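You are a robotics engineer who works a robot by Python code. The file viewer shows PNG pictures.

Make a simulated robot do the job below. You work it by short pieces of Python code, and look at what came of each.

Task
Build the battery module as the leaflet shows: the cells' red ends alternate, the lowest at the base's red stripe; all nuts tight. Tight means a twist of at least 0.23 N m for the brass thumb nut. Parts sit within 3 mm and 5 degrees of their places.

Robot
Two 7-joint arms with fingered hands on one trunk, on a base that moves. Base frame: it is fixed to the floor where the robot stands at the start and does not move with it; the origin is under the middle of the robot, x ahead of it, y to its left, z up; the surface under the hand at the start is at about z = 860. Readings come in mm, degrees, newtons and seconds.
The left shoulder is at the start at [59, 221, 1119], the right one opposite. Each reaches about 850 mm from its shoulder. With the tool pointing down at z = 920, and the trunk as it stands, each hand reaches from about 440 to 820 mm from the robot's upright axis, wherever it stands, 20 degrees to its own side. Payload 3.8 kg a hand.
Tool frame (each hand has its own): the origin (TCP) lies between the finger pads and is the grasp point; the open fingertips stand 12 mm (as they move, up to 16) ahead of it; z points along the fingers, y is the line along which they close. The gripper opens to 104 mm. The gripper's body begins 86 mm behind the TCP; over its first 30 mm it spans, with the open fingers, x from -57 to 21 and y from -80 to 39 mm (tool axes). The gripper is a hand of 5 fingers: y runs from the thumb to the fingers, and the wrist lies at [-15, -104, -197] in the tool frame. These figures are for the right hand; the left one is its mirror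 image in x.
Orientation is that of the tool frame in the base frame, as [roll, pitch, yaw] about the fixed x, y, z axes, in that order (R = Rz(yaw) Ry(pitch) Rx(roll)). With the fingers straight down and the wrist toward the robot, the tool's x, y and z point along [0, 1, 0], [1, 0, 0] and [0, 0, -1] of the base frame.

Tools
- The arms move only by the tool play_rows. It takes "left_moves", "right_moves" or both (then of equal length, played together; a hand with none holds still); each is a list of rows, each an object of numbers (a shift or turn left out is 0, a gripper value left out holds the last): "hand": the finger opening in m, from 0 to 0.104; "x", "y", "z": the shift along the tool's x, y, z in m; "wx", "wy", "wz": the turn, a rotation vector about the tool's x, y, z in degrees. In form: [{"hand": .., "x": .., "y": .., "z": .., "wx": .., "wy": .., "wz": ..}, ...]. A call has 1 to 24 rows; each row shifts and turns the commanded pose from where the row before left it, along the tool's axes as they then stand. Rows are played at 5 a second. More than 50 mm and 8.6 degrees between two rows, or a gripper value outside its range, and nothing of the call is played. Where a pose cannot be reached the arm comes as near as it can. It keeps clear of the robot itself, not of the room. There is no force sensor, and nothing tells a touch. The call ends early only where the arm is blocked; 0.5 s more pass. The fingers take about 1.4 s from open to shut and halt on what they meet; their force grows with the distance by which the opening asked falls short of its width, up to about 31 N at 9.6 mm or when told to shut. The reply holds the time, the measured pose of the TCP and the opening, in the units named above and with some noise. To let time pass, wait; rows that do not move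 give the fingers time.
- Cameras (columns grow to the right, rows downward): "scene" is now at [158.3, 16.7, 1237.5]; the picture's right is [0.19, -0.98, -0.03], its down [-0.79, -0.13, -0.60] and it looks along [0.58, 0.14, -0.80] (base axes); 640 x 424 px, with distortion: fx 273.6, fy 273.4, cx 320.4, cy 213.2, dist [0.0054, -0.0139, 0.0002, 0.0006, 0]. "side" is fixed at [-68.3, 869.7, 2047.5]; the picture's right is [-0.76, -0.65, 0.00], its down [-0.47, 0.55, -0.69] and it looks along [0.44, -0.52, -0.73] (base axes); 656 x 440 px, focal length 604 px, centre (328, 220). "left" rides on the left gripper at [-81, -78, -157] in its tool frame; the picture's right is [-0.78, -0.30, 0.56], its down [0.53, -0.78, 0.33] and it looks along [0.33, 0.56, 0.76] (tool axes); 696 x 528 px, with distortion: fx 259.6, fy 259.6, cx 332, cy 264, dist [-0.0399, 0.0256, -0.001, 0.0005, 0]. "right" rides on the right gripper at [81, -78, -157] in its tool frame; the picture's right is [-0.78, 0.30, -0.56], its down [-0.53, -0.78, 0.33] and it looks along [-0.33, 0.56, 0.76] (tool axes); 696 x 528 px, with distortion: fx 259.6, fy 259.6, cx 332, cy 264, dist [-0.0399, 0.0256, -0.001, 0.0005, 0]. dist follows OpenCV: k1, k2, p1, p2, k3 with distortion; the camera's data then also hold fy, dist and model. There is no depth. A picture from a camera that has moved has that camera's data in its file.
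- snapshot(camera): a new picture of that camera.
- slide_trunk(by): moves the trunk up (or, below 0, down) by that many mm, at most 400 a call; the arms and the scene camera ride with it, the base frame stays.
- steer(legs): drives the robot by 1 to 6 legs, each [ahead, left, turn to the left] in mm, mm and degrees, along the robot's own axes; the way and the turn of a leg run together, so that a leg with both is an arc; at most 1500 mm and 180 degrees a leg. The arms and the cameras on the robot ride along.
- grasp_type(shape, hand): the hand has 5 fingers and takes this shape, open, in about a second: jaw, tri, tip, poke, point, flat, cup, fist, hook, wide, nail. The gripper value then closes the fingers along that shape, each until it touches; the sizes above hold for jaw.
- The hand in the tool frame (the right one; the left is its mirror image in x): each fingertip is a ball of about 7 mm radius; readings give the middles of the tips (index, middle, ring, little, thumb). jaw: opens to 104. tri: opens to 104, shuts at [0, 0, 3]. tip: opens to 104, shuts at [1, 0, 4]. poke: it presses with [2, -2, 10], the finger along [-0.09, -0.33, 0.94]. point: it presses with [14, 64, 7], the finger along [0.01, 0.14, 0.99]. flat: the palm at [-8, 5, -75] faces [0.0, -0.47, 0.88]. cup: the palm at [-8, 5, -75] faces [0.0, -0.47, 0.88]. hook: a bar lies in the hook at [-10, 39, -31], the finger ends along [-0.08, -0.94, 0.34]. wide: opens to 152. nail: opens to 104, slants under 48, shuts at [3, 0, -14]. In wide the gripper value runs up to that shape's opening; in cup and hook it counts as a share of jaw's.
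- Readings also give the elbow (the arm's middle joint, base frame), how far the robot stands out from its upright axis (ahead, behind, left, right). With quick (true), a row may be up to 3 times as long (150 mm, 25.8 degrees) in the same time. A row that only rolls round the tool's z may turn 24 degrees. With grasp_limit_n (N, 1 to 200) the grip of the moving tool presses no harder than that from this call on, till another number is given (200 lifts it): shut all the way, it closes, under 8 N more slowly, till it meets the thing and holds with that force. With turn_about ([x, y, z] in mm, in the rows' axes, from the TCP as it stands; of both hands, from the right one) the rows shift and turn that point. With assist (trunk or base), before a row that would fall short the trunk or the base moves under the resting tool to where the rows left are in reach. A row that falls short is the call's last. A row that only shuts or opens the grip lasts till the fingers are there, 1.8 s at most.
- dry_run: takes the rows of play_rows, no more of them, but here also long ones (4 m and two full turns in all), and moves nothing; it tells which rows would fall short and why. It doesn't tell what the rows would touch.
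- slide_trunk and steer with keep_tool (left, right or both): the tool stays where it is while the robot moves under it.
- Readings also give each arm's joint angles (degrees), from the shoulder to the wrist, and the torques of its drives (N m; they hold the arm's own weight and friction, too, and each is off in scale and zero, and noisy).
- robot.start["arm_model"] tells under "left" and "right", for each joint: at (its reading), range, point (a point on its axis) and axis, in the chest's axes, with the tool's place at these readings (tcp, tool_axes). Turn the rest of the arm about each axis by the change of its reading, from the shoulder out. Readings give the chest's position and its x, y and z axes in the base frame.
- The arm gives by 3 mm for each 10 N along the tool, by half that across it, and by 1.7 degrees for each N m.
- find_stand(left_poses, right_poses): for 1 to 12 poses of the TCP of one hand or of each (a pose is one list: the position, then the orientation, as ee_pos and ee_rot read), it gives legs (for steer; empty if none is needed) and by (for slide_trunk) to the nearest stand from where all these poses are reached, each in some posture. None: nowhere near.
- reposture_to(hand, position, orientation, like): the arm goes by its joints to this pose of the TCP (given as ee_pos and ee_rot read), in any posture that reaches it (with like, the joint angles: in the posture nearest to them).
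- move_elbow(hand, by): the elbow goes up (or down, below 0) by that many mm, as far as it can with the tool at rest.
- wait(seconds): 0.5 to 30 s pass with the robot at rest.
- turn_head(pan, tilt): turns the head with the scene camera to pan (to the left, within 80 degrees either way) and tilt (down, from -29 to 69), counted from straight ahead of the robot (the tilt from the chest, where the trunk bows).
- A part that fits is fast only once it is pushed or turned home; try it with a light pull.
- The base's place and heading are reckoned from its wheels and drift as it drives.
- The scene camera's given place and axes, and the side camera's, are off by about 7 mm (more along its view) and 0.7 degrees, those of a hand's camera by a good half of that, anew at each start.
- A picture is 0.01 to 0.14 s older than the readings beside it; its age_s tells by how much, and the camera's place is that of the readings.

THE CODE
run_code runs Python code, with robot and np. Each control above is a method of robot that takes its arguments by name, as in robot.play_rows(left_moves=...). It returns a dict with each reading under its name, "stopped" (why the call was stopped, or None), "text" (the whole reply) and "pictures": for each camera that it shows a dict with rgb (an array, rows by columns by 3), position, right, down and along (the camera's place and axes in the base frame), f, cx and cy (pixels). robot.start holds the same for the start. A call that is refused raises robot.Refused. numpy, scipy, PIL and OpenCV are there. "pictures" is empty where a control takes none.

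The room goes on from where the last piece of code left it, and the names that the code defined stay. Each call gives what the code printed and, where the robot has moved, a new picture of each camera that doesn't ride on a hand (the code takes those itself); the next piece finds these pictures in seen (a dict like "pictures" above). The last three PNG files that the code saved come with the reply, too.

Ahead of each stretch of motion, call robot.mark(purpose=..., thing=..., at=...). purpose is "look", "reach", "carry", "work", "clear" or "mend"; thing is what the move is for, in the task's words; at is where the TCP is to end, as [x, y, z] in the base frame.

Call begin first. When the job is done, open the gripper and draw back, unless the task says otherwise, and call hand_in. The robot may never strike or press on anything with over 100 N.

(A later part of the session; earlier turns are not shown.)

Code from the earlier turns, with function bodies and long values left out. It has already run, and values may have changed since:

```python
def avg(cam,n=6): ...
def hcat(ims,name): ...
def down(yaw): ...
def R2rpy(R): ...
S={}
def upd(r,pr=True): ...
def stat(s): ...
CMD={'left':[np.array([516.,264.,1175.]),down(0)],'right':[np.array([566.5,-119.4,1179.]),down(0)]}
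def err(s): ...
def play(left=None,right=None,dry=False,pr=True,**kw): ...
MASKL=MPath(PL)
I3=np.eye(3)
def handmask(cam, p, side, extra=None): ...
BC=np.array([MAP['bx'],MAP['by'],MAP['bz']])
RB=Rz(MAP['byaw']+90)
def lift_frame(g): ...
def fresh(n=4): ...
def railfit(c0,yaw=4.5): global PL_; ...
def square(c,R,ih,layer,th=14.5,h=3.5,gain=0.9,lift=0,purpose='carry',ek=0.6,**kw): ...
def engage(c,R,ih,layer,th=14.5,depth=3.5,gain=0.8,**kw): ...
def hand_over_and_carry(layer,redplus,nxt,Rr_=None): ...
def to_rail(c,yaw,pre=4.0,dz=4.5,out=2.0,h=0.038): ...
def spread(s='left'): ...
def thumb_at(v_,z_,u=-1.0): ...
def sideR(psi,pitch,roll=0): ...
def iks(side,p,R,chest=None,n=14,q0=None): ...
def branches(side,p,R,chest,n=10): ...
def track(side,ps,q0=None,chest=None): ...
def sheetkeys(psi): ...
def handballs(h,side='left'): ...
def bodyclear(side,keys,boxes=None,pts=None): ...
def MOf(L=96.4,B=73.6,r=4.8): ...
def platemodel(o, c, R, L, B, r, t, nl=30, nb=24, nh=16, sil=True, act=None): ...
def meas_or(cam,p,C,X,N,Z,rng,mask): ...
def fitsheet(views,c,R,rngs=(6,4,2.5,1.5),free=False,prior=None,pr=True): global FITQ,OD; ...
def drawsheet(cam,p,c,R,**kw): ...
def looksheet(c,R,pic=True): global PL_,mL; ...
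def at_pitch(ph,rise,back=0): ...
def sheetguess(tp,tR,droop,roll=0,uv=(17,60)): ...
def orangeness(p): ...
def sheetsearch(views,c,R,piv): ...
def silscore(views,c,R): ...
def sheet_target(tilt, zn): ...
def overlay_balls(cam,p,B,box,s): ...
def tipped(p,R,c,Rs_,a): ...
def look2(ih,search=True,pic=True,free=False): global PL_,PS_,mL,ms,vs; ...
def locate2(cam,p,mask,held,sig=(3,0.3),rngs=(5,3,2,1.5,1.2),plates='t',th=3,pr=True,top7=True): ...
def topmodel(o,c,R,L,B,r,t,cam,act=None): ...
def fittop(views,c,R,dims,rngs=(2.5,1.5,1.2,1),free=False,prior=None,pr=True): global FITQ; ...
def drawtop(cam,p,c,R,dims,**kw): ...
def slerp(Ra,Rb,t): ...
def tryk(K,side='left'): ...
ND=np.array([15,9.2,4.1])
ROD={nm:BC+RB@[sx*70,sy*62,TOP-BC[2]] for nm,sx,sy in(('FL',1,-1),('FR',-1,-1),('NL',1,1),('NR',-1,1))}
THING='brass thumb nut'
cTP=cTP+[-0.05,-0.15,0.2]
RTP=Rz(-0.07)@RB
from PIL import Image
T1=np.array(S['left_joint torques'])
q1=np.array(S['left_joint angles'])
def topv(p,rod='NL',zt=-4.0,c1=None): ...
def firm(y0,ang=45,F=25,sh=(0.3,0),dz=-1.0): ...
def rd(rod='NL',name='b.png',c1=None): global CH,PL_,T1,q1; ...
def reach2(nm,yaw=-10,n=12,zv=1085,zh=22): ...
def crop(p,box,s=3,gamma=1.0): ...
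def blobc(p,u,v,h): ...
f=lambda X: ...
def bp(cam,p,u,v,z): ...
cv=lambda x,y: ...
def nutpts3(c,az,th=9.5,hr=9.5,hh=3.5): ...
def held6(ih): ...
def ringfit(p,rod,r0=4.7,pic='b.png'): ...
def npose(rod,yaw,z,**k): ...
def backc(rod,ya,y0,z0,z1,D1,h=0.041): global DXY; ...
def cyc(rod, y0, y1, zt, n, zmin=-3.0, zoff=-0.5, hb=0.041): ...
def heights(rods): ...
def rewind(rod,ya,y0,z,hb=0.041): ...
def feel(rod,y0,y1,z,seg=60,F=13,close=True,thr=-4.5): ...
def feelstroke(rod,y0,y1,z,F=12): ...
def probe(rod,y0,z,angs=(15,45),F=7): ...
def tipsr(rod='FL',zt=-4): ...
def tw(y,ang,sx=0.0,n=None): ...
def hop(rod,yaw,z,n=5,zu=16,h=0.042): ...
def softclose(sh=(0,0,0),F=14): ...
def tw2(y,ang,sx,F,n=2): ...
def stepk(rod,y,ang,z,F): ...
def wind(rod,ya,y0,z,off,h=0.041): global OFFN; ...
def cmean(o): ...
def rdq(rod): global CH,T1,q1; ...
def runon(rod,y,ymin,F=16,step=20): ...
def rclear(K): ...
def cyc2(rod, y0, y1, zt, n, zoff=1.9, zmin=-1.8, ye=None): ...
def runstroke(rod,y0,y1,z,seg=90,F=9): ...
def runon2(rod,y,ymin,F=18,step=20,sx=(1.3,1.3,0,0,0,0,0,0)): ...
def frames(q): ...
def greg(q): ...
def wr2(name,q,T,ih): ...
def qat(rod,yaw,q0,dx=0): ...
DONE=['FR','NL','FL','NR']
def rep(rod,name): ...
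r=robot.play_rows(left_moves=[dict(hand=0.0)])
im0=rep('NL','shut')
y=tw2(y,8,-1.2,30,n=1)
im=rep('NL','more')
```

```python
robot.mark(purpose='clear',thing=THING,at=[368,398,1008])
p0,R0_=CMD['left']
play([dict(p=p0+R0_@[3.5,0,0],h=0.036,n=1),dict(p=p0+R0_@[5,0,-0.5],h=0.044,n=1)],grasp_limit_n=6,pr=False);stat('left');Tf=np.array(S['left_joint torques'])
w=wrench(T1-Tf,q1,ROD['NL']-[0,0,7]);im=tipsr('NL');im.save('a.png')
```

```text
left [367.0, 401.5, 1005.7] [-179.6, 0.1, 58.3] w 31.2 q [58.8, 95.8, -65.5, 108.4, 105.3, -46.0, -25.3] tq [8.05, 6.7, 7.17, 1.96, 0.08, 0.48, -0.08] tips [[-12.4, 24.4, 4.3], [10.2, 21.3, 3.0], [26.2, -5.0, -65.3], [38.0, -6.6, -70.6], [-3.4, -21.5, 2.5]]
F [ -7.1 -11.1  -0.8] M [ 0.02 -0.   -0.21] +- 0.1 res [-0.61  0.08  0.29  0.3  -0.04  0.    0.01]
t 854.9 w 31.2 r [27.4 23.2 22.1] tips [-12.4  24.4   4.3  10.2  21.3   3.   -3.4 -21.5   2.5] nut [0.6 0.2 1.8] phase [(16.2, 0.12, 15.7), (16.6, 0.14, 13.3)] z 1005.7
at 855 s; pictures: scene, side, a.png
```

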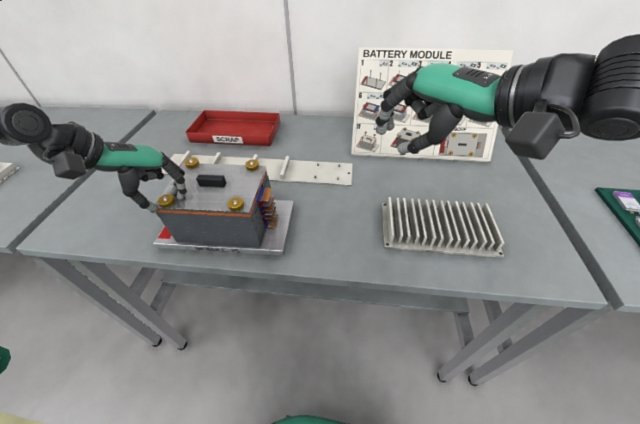

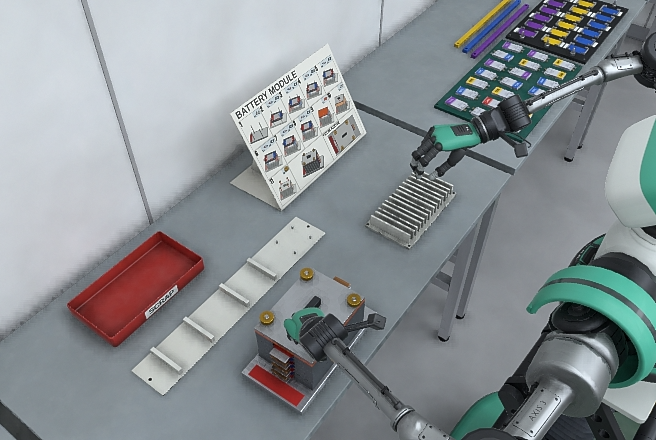

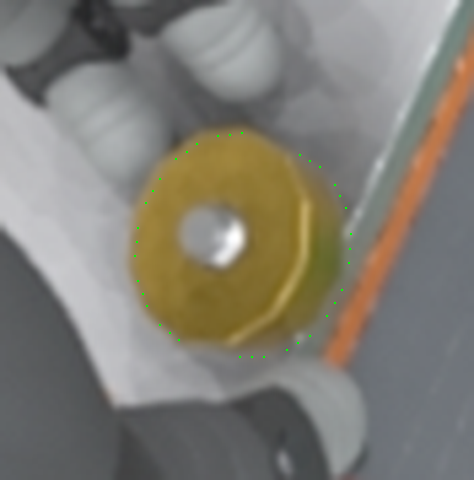

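```python
p0,R0_=CMD['left'];goal=np.array([335,470,1150.])
K=[dict(p=p0+[0,0,8],h=0.046,n=1),dict(p=p0+[0,0,24],h=0.05,n=1),dict(p=goal,via=p0+[-5,15,110],R=down(-10),h=0.075,n=6)]
print(maxstep(K),tryk(K));bodyclear('left',K[1:])
pr_=CMD['right'][0];KR=[dict(p=pr_+[0,0,0.01],n=2),dict(p=pr_+[-10,-50,5],h=0.075,n=6)];print(tryk(KR,'right'))
robot.mark(purpose='clear',thing='battery module',at=goal.tolist())
play(K,KR,grasp_limit_n=200)
PF={c:avg(c,6) for c in ('scene','side','left','right')}
hcat([around('scene',PF['scene'],np.array([437,335,950.]),85,680),around('side',PF['side'],np.array([437,335,950.]),80,680)],'a.png')
Image.fromarray(PF['left']['rgb']).save('b.png');around('right',PF['right'],np.array([437,290,950.]),100,900).save('c.png')
```

```text
(np.float64(27.9), np.float64(3.7)) (8, 'every row is in reach')
left {'module': (30.8, 0), 'tabs': (47.4, 0), 'base': (144.8, 0), 'handle': (35.4, 0), 'table': (165.0, 0), 'nutFR': (130.0, 0), 'nutNL': (21.8, 0), 'tray': (403.9, 0), 'board': (265.1, 0), 'nutFL': (78.2, 0), 'nutNR': (96.4, 0), 'rods': (25.9, 0)}
(8, 'every row is in reach')
left t 857.1 n 8 at [336.0, 468.9, 1147.8] err [ 1.  -1.1 -2.2] [-0.1, 0.02, -0.1] w 76.5 q [72.6, 105.9, -58.2, 109.4, 102.3, -62.9, -4.6]
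right t 857.1 n 8 at [396.1, -64.8, 1164.7] err [ 1.5 -0.9 -2.4] [0.08, -0.06, 0.0] w 76.1 q [131.4, 63.7, -126.0, 124.7, 100.5, -13.7, 2.8]
at 857 s; pictures: scene, side, a.png, b.png, c.png
```

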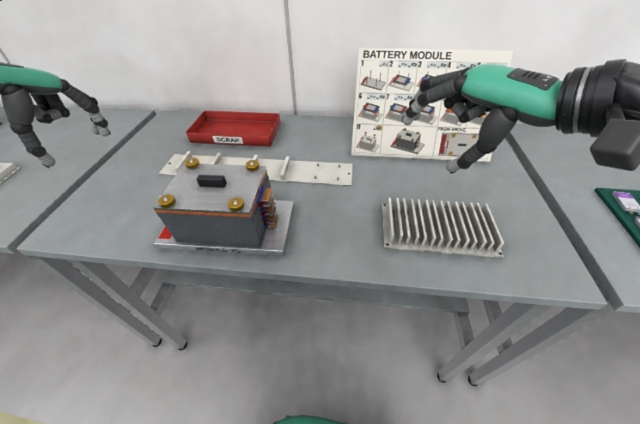

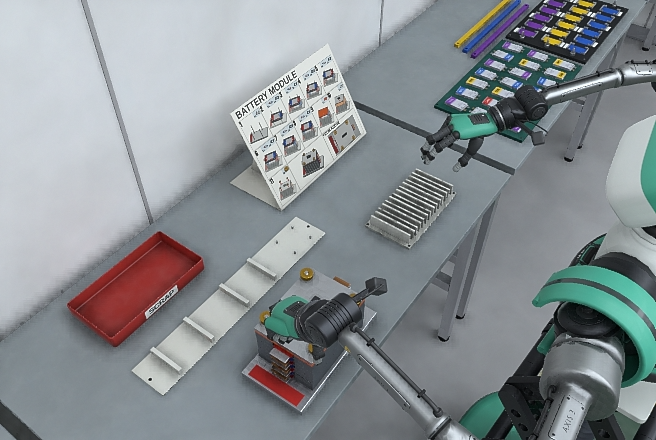

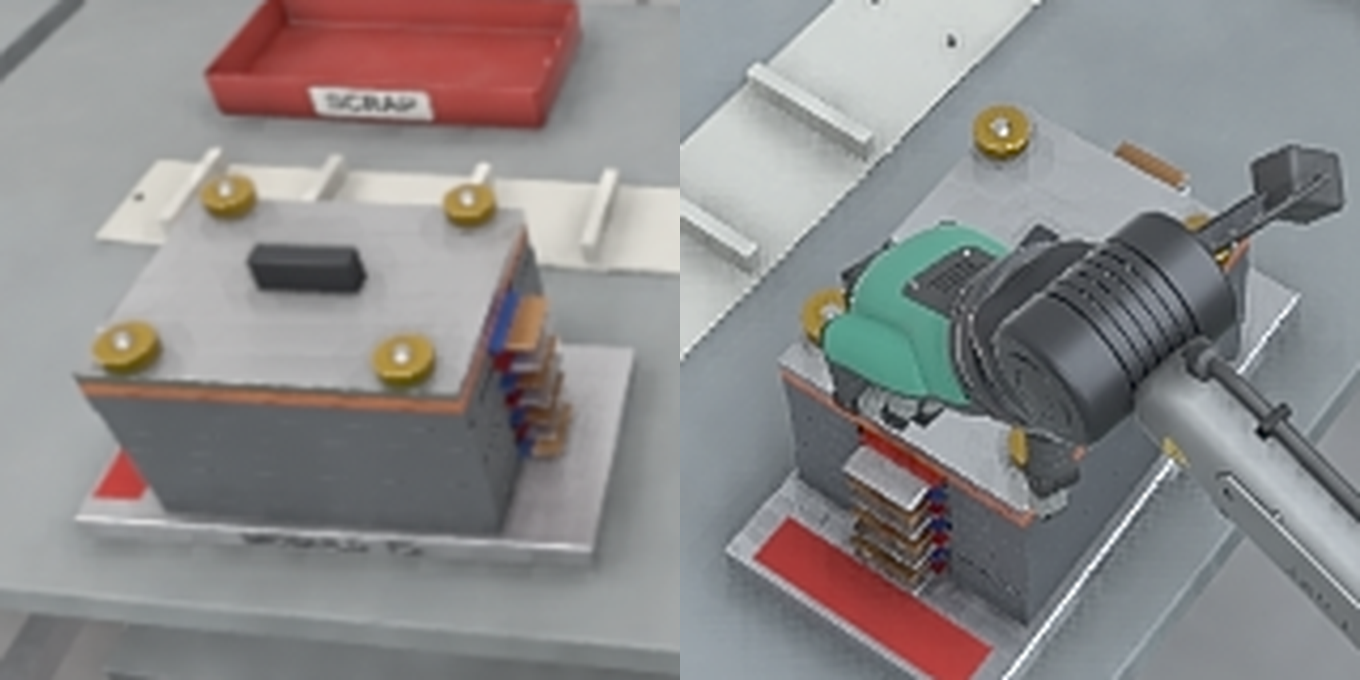

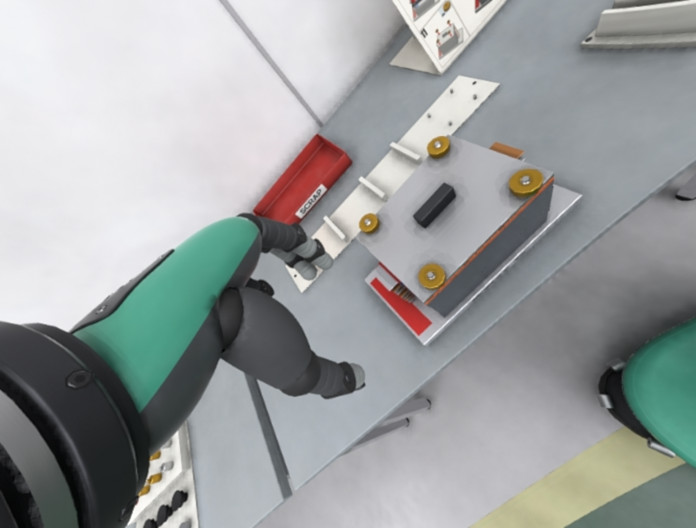

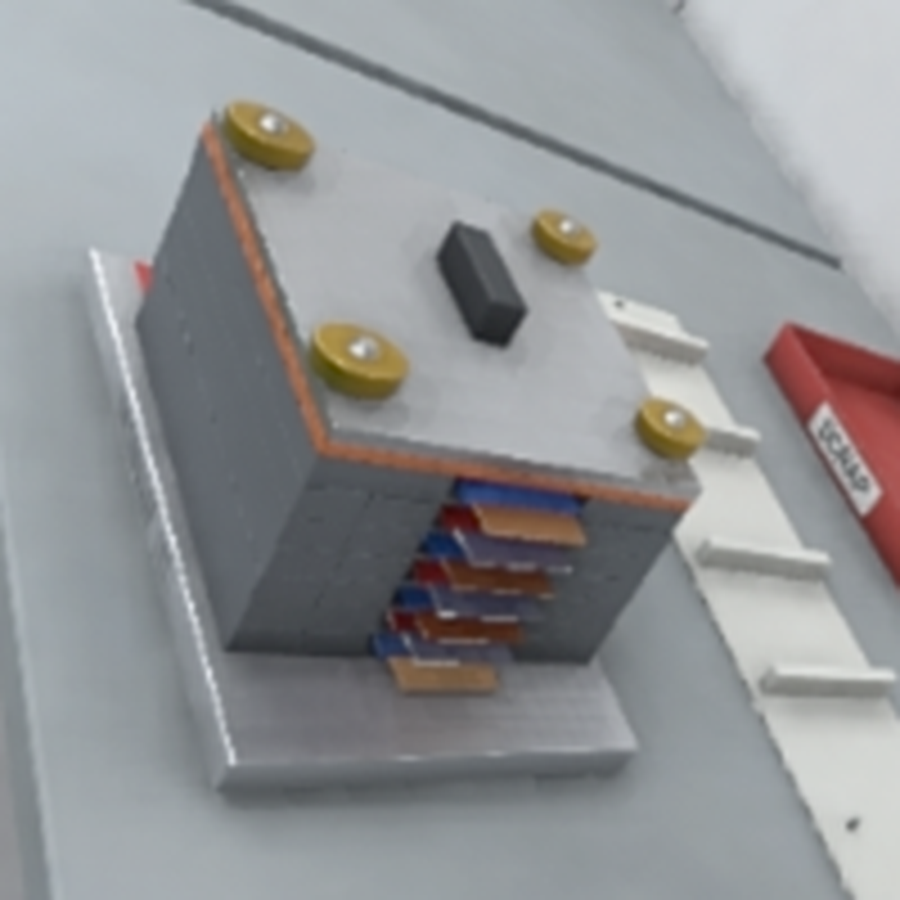

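```python
V=[]
for cam in ('scene','left','right'):
    p=PF[cam];m=ballmask(cam,p,handmask(cam,p,'left',MASKL) if cam=='left' else handmask(cam,p,'left'),[(ROD[o]-[0,0,8],19) for o in DONE])
    x=locate4(cam,p,m,free=True,sig=(2.5,0.3),rngs=(4,3,2,1.5,1.2),nms=[]);V.append((cam,p,tipmask(cam,p),1))
for r in DONE:
    c1,R1,d,k,q=fitnut(V,ROD[r]+[0,0,-3.9],I3,ND,free=(0,1,2),hole=False,ph=False);print(r,(c1-ROD[r]).round(2),k,round(q,2))
print('plate offset from the base centre',(cTP-BC).round(1),'turn',(R2rpy(RTP)-R2rpy(RB)).round(2))
```

```text
loc scene 113 0.15 [ 0.89 -0.81  0.26 -0.03  0.03  0.08 -0.28  0.2  -0.01 -0.07]
loc left 129 0.14 [ 0.95 -0.53 -0.5  -0.05  0.02  0.13 -0.33  1.2  -0.16  0.04]
loc right 86 0.13 [ 1.21  0.39  0.89 -0.06 -0.   -0.01 -0.42  0.13  0.07  0.02]
FR [-0.23 -0.03 -4.09] 108 0.17
NL [-0.01 -0.3  -3.73] 108 0.24
FL [-0.11 -0.29 -4.32] 108 0.19
NR [ 0.02 -0.09 -3.86] 108 0.21
plate offset from the base centre [ -0.1  -0.1 114. ] turn [ 0.    0.   -0.07]
at 857 s; pictures: none, as the robot has not moved
```

Request:
hand_in()

```text
Handed in.
```

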